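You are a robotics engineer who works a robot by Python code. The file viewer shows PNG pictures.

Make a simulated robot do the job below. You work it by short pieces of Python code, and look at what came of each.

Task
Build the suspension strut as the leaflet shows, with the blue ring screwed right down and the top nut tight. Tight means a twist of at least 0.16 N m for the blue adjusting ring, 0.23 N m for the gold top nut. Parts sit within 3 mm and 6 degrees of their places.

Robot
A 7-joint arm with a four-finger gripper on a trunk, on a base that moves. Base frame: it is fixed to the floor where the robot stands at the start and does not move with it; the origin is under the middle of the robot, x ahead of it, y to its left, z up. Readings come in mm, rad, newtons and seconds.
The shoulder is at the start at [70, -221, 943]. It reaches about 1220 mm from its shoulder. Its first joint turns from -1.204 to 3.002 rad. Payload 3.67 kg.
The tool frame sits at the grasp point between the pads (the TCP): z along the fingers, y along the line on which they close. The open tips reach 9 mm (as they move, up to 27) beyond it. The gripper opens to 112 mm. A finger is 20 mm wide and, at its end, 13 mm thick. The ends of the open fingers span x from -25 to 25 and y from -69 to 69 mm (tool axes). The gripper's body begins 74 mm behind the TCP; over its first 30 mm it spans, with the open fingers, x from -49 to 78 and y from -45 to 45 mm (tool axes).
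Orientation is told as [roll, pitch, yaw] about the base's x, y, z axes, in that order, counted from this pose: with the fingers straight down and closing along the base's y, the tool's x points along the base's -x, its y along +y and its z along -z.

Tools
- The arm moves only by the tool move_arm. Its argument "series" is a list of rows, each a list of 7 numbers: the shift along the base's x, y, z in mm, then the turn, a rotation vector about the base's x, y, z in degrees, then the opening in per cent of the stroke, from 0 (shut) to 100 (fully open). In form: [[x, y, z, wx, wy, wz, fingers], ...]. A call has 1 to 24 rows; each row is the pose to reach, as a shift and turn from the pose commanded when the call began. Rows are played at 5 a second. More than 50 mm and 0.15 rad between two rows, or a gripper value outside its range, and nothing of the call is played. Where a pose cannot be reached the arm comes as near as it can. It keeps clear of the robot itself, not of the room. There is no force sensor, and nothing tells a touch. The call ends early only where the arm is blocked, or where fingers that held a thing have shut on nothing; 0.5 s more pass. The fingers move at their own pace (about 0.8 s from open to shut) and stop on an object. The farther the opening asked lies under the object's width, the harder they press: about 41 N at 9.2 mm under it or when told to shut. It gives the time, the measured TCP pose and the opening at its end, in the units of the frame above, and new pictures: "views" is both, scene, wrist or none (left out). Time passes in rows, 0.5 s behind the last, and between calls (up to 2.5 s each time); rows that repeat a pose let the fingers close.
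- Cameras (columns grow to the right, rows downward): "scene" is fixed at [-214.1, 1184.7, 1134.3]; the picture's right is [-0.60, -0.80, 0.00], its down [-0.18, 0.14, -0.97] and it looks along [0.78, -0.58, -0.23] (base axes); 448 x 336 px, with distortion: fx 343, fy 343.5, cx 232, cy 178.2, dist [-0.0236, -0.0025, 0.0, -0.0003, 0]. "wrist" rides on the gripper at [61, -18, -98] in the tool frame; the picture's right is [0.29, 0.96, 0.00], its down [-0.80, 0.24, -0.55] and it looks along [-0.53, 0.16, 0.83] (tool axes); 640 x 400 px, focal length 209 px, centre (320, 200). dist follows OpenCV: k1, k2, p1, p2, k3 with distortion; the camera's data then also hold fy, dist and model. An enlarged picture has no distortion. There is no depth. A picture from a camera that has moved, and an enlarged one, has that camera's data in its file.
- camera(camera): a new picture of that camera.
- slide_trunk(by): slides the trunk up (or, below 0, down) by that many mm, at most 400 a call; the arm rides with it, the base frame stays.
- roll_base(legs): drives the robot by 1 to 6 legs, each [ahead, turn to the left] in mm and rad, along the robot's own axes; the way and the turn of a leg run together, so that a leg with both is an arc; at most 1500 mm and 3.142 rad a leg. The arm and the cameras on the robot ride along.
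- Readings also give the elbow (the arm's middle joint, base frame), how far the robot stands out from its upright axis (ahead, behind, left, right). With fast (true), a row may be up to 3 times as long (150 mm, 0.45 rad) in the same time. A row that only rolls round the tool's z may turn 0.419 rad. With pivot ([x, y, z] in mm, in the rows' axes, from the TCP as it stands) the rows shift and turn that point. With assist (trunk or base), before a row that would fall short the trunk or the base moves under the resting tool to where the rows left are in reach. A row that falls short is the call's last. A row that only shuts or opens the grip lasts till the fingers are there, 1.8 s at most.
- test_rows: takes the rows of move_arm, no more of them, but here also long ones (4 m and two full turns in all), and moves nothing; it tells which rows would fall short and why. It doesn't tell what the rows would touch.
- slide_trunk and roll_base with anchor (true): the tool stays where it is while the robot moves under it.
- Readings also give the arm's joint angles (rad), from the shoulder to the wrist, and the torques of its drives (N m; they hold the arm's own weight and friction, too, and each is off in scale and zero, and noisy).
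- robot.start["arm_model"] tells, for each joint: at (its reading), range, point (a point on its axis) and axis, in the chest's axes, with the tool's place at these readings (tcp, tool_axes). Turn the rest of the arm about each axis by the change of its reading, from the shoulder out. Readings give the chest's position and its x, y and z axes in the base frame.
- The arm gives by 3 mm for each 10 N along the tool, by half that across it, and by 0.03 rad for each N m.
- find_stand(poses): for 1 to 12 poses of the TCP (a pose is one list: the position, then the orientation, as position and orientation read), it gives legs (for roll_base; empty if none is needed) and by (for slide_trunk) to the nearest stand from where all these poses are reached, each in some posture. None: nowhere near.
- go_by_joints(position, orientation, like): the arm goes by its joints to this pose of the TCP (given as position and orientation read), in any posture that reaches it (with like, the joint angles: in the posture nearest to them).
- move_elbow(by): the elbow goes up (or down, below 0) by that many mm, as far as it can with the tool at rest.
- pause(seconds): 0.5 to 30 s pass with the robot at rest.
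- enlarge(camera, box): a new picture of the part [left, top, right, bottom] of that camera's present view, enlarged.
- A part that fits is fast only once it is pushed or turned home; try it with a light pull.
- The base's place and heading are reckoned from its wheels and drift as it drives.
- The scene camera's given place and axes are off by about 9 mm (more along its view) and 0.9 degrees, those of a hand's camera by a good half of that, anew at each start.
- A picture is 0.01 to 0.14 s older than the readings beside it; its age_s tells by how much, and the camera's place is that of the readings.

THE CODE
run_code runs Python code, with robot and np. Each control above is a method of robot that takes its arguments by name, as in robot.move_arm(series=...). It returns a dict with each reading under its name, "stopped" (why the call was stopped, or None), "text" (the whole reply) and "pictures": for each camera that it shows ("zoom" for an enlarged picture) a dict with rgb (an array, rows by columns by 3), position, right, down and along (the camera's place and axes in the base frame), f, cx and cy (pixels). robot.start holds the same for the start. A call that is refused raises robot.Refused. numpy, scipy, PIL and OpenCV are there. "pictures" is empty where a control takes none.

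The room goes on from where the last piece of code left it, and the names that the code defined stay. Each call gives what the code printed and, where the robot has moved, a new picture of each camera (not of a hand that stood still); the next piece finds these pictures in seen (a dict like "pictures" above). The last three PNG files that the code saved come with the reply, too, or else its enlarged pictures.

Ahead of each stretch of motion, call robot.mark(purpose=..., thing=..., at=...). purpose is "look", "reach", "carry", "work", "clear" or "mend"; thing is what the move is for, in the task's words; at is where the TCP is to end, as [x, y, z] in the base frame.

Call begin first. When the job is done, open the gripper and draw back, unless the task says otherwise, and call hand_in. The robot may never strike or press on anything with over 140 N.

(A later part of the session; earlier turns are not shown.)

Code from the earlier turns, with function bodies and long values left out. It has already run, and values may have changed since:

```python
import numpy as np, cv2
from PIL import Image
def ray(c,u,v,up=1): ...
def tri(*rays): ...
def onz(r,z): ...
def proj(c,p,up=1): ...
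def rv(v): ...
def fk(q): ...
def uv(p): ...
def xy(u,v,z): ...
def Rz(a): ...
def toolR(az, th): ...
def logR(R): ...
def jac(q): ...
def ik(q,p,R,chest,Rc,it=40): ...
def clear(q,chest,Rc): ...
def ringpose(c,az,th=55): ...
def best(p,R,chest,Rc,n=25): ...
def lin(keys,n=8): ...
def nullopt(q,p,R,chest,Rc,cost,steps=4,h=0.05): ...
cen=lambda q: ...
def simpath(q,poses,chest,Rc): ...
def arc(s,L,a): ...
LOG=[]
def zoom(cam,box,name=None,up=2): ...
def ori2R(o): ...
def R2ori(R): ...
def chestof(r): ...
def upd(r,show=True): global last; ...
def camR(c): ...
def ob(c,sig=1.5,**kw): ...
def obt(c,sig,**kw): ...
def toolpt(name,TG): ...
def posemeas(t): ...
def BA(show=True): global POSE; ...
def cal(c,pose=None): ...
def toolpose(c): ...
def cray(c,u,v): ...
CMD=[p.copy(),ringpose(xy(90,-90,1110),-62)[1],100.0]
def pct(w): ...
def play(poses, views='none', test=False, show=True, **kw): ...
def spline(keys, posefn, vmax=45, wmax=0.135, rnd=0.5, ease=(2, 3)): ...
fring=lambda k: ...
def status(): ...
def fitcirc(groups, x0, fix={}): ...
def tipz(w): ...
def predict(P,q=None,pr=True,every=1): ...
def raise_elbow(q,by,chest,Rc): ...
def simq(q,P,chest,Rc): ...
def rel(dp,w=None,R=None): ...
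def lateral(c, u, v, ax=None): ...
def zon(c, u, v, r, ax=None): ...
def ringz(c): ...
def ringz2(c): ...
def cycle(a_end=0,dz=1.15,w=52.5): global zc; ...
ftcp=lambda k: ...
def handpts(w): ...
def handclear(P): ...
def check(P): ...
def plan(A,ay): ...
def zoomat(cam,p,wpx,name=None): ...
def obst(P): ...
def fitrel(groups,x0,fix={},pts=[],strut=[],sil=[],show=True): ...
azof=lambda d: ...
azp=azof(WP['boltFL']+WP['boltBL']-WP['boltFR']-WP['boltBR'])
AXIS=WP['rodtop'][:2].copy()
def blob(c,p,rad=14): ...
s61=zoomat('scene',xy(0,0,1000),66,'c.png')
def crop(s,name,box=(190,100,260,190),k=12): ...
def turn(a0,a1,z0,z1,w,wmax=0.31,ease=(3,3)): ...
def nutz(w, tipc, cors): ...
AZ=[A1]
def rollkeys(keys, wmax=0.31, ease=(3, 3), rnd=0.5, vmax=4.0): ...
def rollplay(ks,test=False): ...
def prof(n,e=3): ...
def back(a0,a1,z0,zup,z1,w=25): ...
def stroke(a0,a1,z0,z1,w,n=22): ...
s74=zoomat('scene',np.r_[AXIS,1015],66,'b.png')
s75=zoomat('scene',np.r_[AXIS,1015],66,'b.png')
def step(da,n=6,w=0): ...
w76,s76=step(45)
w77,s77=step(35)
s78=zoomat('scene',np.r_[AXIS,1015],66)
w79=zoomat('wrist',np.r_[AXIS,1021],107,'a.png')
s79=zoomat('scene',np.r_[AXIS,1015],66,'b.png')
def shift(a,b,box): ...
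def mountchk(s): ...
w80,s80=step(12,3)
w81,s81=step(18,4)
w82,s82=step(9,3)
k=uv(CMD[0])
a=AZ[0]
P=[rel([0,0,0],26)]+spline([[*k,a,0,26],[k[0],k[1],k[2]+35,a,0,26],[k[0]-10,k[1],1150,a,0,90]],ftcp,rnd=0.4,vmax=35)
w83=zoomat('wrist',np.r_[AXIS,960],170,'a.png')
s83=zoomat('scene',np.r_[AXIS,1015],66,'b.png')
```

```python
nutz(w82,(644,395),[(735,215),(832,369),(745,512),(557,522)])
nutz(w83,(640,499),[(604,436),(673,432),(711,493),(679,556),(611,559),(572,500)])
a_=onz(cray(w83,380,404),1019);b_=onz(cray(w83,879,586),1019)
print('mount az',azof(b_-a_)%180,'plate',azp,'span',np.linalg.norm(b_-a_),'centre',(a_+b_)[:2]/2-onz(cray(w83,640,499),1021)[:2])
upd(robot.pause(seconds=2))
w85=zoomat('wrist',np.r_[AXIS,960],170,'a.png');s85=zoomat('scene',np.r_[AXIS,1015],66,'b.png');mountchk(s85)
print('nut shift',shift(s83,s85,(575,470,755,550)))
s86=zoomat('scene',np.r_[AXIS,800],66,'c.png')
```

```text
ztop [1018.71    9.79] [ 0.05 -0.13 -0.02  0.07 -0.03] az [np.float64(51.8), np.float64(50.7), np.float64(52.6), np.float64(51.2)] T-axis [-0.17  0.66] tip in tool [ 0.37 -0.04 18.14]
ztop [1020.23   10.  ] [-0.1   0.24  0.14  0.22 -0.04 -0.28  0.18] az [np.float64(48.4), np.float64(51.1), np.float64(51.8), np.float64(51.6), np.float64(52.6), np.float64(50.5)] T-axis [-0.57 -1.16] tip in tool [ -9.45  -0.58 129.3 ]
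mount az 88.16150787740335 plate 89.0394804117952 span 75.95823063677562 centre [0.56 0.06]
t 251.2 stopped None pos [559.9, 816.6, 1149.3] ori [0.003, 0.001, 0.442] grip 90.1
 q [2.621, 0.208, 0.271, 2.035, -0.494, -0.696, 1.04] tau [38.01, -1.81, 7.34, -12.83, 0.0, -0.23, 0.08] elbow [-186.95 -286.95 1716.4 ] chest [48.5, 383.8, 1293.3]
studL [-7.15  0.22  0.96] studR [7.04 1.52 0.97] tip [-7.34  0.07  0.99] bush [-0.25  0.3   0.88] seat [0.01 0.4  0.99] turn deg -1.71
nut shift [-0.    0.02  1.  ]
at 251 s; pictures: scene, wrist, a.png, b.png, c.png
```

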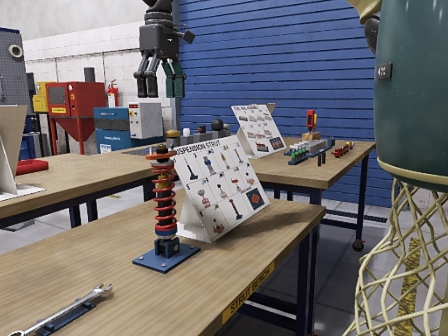

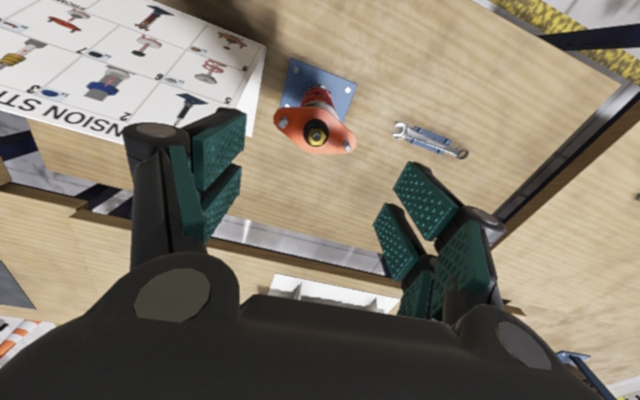

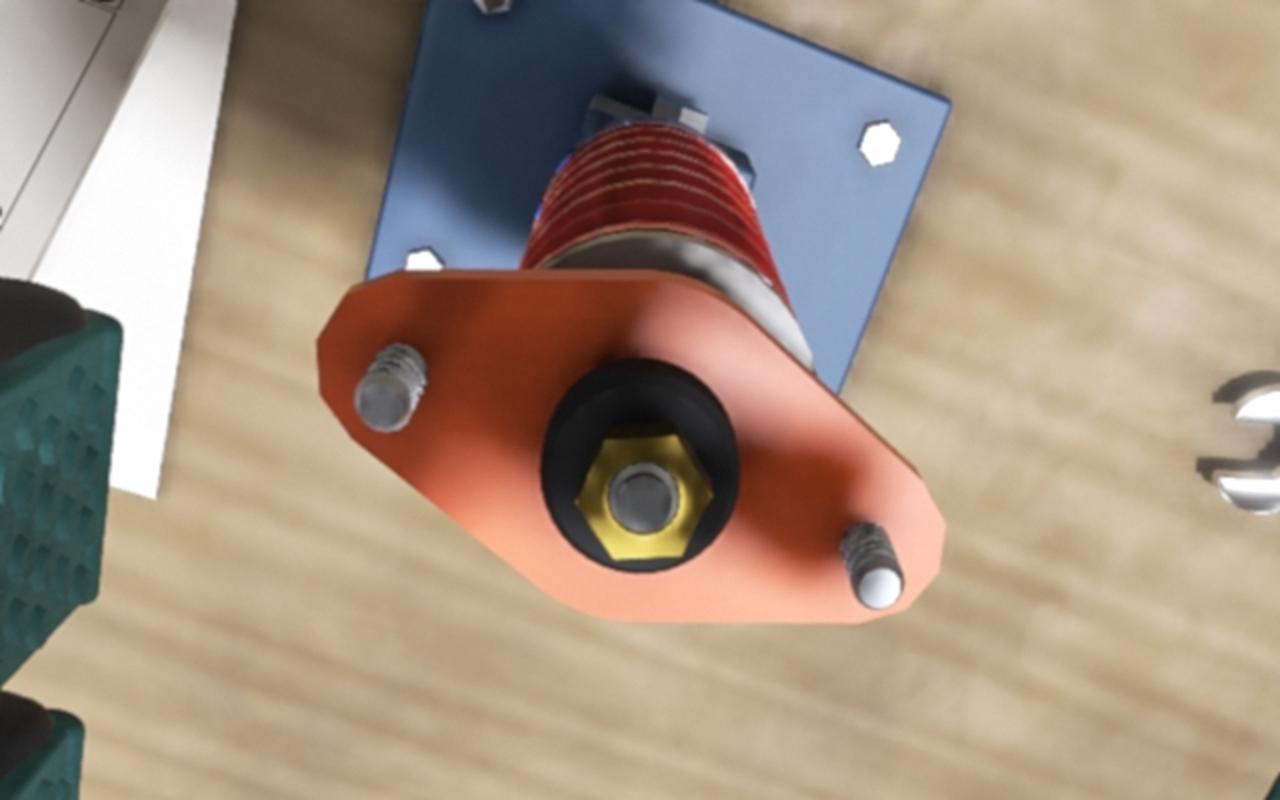

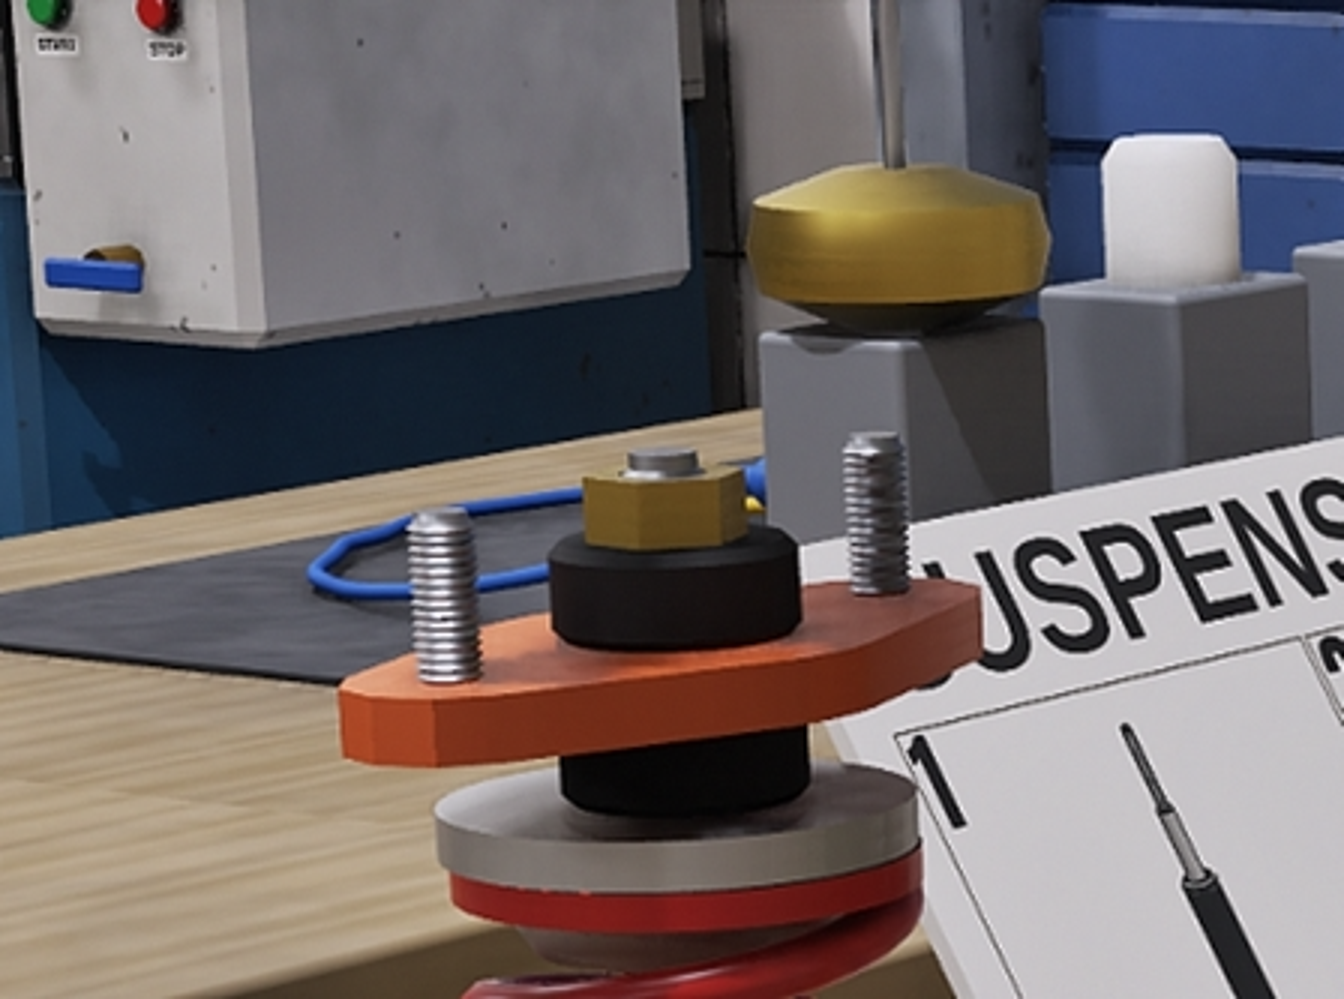

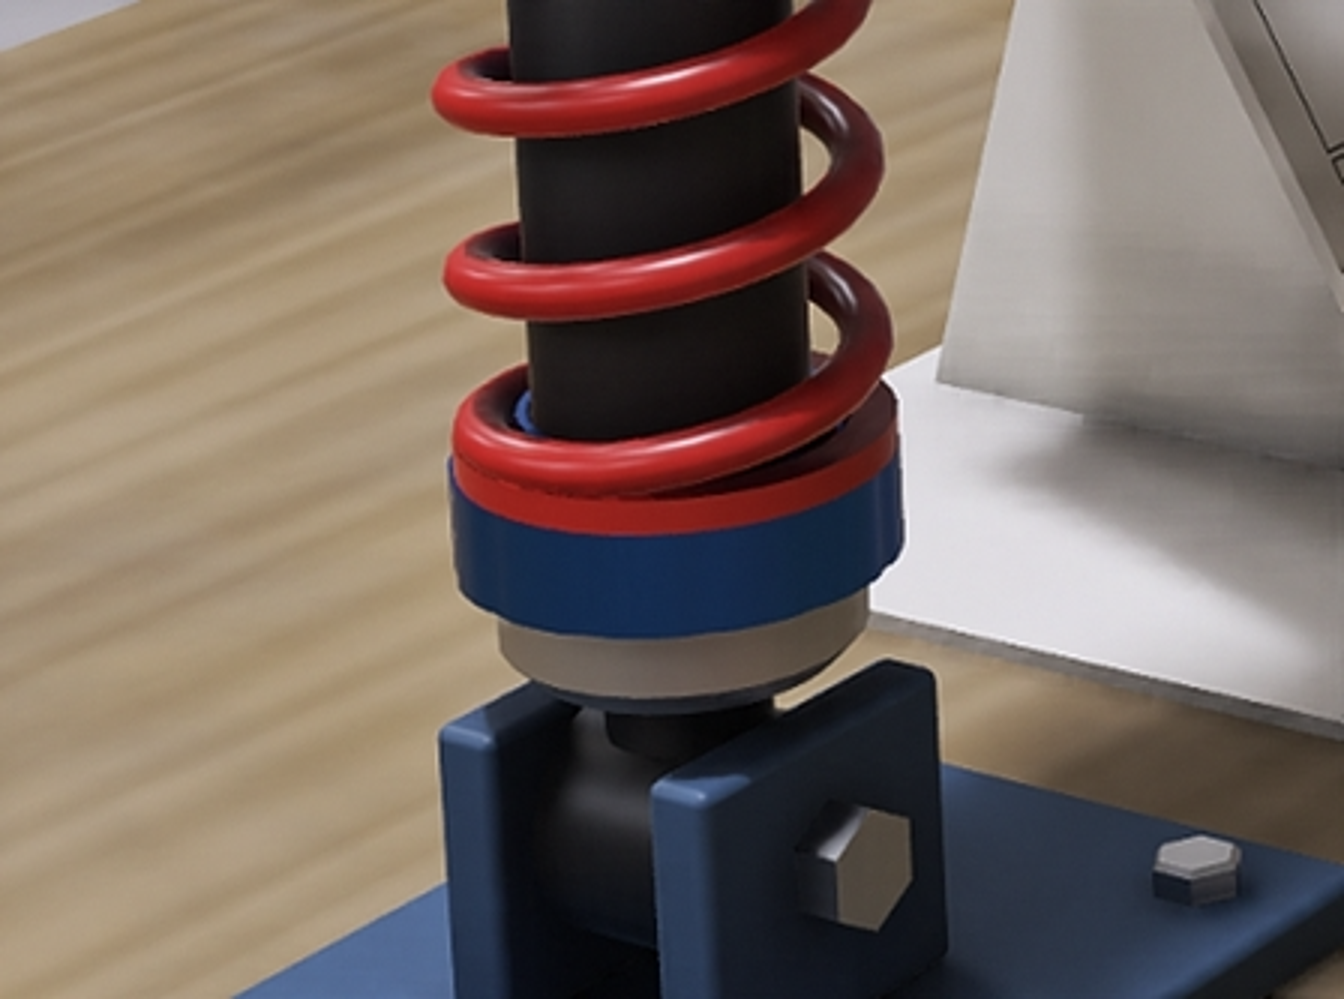

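```python
from scipy.ndimage import gaussian_filter1d
def edge(s,p0,p1,ch,half=3):
    # sub-pixel row of a near-level edge along p0..p1 (3x pixels), per native column
    im=s['rgb'].astype(float)@np.array(ch)
    xs=np.arange(int(p0[0]/3)+1,int(p1[0]/3));ys=[]
    for x in xs:
        y=int(round(np.interp(x*3+1,[p0[0],p1[0]],[p0[1],p1[1]])/3-0.5))
        g=np.abs(gaussian_filter1d(im[:,x],0.9,order=1));j=y-half+g[y-half:y+half+1].argmax()
        a,b,c=np.log(g[j-1:j+2]+1e-6);ys.append(j+np.clip(0.5*(a-c)/(a-2*b+c),-1,1))
    return xs*3+1.5,np.array(ys)*3+1.5
lum=[0.3,0.59,0.11]
SS=dict(s74=(s74,0),s75=(s75,0),s76=(s76,0),s77=(s77,0),s78=(s78,0),s79=(s79,-.21),s80=(s80,-.5),s81=(s81,-.99),s82=(s82,-1.5),s83=(s83,-1.72),s85=(s85,-1.72))
ED=dict(mL=((450,765),(552,756),991),mM=((570,754),(790,726),991),seatL=((460,787),(552,770),None),seatN=((570,838),(760,838),None),bushB=((610,649),(740,648),None),coil=((500,988),(560,978),None))
c=cal(s74)
for n,(p0,p1,z) in ED.items():
    x,y0=edge(s74,p0,p1,lum,2);out=[]
    for k,(s,dth) in SS.items():
        _,y=edge(s,p0,p1,lum,2);dd=y-y0;dd=dd[np.abs(dd-np.median(dd))<2].mean()
        if z:
            Q=[onz(cray(s74,*p),z) for p in(p0,p1)];A3=np.r_[AXIS,z]
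            q=np.array([proj(c,A3+rv(np.array([0,0,np.radians(dth)]))@(p-A3),3) for p in Q]);q0=np.array([proj(c,p,3) for p in Q])
            dd-=np.polyval(np.polyfit(*q.T,1),x.mean())-np.polyval(np.polyfit(*q0.T,1),x.mean())
        out.append(dd)
    print(n,np.round(out,2))
print(list(SS))
for L in LOG[-12:]: print(L['t'],L['joint torques'][4:],L['grip_width'])
```

```text
mL [ 0.   -0.   -0.02 -0.02 -0.01  0.63  0.72  0.76  0.77  0.87  0.87]
mM [ 0.    0.01  0.01 -0.01  0.02  0.73  0.83  0.88  0.91  0.87  0.89]
seatL [0.   0.1  0.11 0.11 0.03 0.23 0.37 0.42 0.39 0.37 0.38]
seatN [ 0.    0.   -0.1   0.09  0.21  0.32  0.38  0.33  0.42  0.41  0.4 ]
bushB [ 0.   -0.31 -0.45 -0.31 -0.4   0.61  0.51  0.51  0.64  0.4   0.41]
coil [ 0.   -0.02  0.02 -0.01 -0.04 -0.    0.   -0.02  0.02  0.01  0.  ]
['s74', 's75', 's76', 's77', 's78', 's79', 's80', 's81', 's82', 's83', 's85']
229.5 [-0.11, -0.15, 0.17] 24.7
233.5 [-0.31, -0.35, 0.08] 13.5
235.4 [-0.25, -0.72, 0.0] 13.5
237.0 [-0.35, -0.05, 0.22] 13.5
238.6 [-0.22, 0.05, 0.08] 13.5
242.3 [-0.11, -0.18, 0.17] 24.4
244.5 [-0.06, -0.35, 0.16] 13.6
245.3 [0.05, -0.25, 0.32] 13.6
246.4 [0.42, -0.34, 0.46] 14.8
247.3 [0.4, -0.96, 0.5] 15.0
249.2 [0.04, -0.35, 0.09] 90.1
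251.2 [0.0, -0.23, 0.08] 90.1
at 251 s; pictures: none, as the robot has not moved
```

```python
import re
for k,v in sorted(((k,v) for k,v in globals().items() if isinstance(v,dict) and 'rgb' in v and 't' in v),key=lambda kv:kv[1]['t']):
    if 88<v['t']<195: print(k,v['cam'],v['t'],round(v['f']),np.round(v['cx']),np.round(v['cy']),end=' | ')
print()
for L in LOG:
    if 150<L['t']<190 or 88<L['t']<110: print(L['t'],L['position'],L['joint torques'],L['grip_width'])
```

```text
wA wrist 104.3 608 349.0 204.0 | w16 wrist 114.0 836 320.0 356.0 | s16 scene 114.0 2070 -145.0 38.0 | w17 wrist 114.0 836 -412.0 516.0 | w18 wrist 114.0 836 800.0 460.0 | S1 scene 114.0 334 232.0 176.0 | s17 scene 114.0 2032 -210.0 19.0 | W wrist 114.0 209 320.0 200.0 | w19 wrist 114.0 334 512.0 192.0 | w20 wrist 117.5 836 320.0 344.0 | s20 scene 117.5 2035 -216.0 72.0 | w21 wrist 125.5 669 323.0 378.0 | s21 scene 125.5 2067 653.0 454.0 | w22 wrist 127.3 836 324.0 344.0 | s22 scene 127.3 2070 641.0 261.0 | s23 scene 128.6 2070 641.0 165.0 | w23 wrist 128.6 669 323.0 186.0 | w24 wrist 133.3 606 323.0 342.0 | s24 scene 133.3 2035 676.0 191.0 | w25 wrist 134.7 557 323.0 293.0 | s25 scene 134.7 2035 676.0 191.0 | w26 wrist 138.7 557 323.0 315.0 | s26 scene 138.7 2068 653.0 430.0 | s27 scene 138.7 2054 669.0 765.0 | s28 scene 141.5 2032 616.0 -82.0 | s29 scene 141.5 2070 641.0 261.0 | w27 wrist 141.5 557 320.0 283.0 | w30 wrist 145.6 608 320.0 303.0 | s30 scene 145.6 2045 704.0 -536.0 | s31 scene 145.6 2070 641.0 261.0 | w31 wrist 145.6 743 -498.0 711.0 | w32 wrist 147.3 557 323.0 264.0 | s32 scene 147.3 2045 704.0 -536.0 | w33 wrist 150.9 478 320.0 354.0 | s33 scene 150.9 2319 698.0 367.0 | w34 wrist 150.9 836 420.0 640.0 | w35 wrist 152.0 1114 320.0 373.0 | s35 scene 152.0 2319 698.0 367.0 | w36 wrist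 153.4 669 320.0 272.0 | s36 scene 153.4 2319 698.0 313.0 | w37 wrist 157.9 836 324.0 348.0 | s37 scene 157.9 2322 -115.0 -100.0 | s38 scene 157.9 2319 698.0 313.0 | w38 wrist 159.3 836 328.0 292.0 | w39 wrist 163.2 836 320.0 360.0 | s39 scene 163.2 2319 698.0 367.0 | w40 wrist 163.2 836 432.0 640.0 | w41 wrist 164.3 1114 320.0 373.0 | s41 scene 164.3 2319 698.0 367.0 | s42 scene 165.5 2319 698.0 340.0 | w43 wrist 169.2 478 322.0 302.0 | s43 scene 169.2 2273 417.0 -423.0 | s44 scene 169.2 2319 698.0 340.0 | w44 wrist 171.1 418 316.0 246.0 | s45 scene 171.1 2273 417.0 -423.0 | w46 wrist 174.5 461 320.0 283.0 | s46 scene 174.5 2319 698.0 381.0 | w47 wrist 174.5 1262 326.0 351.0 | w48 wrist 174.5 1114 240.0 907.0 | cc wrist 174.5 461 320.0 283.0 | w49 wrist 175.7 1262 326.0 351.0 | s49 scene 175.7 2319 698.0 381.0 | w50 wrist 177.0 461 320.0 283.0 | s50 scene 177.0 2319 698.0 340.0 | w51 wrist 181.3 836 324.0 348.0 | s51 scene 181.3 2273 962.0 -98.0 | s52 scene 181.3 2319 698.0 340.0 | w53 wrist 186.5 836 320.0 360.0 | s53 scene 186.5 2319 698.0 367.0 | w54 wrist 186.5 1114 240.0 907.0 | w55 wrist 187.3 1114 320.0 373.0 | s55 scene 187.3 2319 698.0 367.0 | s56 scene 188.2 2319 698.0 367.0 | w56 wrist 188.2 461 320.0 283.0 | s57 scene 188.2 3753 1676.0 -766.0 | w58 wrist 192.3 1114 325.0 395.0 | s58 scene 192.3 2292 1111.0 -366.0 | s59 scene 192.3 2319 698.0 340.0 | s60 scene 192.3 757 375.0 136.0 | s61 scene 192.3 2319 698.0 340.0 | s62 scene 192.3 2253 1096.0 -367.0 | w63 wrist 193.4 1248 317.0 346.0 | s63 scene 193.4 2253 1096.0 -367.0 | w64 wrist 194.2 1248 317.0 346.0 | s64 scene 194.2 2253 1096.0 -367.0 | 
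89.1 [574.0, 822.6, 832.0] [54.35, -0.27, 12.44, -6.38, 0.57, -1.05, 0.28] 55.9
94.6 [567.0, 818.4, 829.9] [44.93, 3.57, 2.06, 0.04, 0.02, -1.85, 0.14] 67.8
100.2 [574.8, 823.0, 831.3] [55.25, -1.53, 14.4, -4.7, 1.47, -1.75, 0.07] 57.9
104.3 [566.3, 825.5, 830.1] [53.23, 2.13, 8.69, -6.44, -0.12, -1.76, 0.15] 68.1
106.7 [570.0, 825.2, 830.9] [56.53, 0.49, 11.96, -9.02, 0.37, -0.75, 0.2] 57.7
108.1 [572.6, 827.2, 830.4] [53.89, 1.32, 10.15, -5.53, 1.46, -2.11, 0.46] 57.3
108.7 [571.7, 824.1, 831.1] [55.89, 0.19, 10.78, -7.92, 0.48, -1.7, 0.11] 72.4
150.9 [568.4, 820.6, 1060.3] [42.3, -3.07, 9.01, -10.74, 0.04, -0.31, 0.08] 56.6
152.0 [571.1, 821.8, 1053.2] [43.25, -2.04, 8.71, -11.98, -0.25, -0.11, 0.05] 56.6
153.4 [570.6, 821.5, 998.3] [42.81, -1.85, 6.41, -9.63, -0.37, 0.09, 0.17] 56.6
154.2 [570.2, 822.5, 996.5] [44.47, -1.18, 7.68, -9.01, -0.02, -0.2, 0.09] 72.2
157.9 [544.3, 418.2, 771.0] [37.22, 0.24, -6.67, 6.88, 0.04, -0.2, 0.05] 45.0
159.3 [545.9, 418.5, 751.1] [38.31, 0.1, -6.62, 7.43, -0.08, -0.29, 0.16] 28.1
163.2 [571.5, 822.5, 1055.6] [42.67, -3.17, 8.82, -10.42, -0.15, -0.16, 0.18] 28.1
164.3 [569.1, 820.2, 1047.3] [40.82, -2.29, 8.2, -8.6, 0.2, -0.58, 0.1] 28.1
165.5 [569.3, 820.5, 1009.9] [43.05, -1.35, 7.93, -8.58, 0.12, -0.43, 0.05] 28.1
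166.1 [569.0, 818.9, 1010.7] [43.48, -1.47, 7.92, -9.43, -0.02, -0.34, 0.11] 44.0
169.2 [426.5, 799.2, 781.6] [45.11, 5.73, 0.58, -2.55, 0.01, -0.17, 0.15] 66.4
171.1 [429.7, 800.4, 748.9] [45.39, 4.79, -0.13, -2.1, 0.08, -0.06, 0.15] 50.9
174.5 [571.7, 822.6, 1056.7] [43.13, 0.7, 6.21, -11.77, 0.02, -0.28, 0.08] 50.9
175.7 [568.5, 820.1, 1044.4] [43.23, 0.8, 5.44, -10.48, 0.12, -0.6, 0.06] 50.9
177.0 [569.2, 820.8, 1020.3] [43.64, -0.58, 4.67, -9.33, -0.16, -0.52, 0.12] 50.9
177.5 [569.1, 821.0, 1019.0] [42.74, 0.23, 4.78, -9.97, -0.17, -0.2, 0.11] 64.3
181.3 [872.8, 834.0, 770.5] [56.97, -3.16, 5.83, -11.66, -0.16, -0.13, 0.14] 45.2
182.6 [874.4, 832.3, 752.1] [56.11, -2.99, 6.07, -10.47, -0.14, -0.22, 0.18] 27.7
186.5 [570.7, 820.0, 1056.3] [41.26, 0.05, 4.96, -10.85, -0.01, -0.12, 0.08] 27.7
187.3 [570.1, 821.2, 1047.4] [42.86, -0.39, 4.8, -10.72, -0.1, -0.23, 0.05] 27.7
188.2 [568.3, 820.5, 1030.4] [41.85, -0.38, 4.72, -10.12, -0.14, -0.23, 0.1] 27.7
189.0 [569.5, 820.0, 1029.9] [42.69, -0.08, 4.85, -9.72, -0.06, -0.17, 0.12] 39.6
at 251 s; pictures: none, as the robot has not moved
```

```python
def edge2(s,p0,p1):
    dy=(s['cy']-s74['cy'])*3
    x,y=edge(s,(p0[0],p0[1]+dy),(p1[0],p1[1]+dy),lum,2);return y-dy
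names='s36 s38 s39 s41 s42 s44 s46 s49 s50 s52 s53 s55 s56 s59 s61 s65 s74 s79 s80 s82 s85'.split()
E2=dict(seatL=((460,787),(535,772)),seatB=((470,881),(600,891)),seatB2=((780,884),(900,857)),mL=((450,765),(552,756)),mM=((570,754),(790,726)),bushT=((575,530),(620,522)))
for k in names:
    s=globals()[k];o=[]
    for n,(p0,p1) in E2.items():
        dd=edge2(s,p0,p1)-edge2(s61,p0,p1);o.append(dd[np.abs(dd-np.median(dd))<2].mean())
    print(k,round(s['cy'],2),np.round(o,2))
A_=s61['rgb'][225:280,135:315];B_=s85['rgb'][225+41:280+41,135:315]
Image.fromarray(np.vstack([A_,B_])).resize((180*7,110*7),Image.BICUBIC).save('a.png')
```

```text
s36 313.3 [  3.9   -5.93  -6.95  -1.49   1.81 -10.82]
s38 313.3 [ -0.17  -0.28  -0.3   -1.61   1.2  -10.99]
s39 367.2 [ -0.2   -0.06  -0.22  -2.26  -2.18 -10.66]
s41 367.2 [ -0.11  -0.05  -0.23  -1.52  -1.98 -10.09]
s42 340.2 [ -1.23  -0.09  -0.17  -1.45  -1.5  -10.53]
s44 340.2 [  0.03  -0.05   0.33  -1.81  -4.86 -10.3 ]
s46 380.8 [-0.04 -0.03 -0.19 -1.79 -4.22 -9.14]
s49 380.8 [ 0.02  0.01 -0.16 -1.18 -4.54  1.95]
s50 340.2 [-0.52 -0.16  0.23  0.39  0.49 -1.65]
s52 340.2 [  0.    -0.02  -0.03  -0.     0.01 -10.55]
s53 367.2 [ -0.29  -0.07  -0.2    0.05  -0.09 -10.93]
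s55 367.2 [ -0.23  -0.08  -0.23   0.04  -0.09 -10.5 ]
s56 367.2 [-0.29 -0.11 -0.2   0.05 -0.11 -0.98]
s59 340.2 [ 0.    0.01 -0.01  0.    0.01  0.02]
s61 340.2 [0. 0. 0. 0. 0. 0.]
s65 380.8 [-0.04  0.04 -0.17  0.16  0.02  0.19]
s74 380.8 [-0.13  0.04 -0.2   0.16  0.01  5.84]
s79 380.8 [ 0.08  0.4  -0.06  0.62  0.66  4.38]
s80 380.8 [0.21 0.44 0.   0.49 0.65 2.49]
s82 380.8 [ 0.25  0.39 -0.01 -0.24  0.37 -5.29]
s85 380.8 [ 0.24  0.43  0.01 -0.31  0.27  1.56]
at 251 s; pictures: a.png
```

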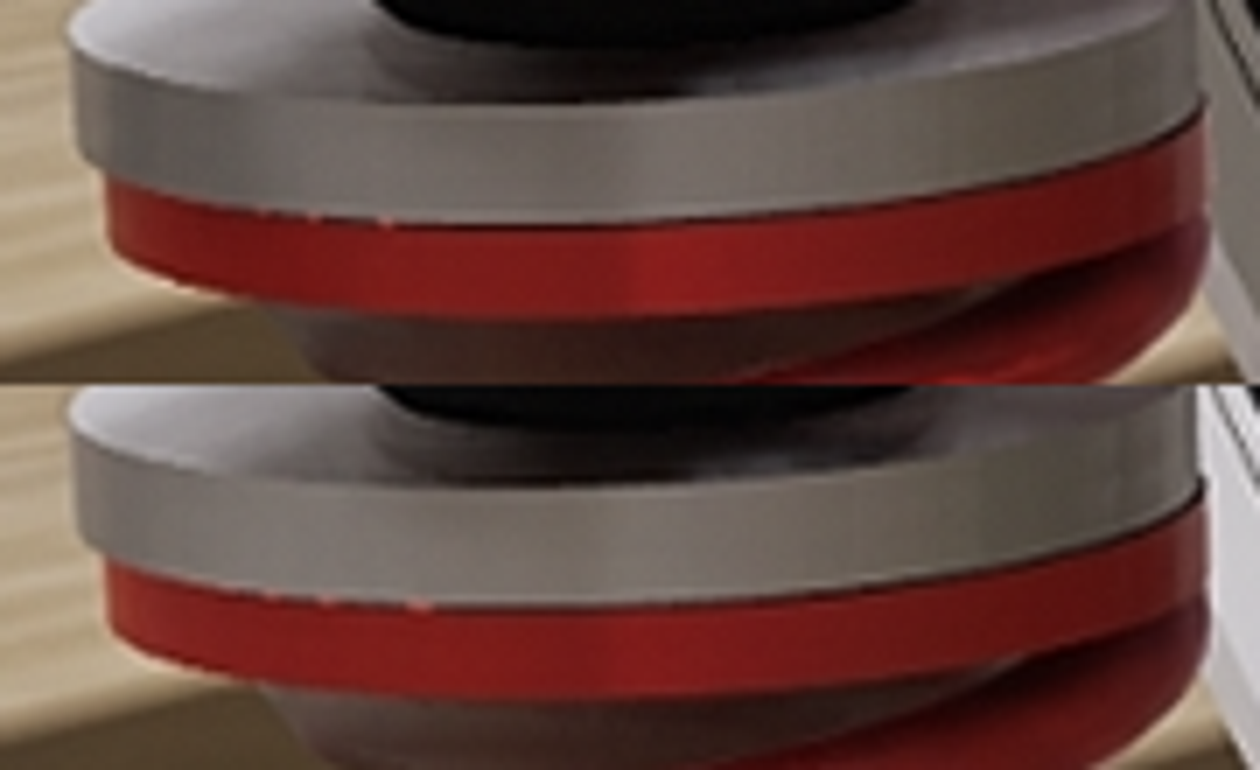

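Request:
hand_in()

```text
Handed in.
```

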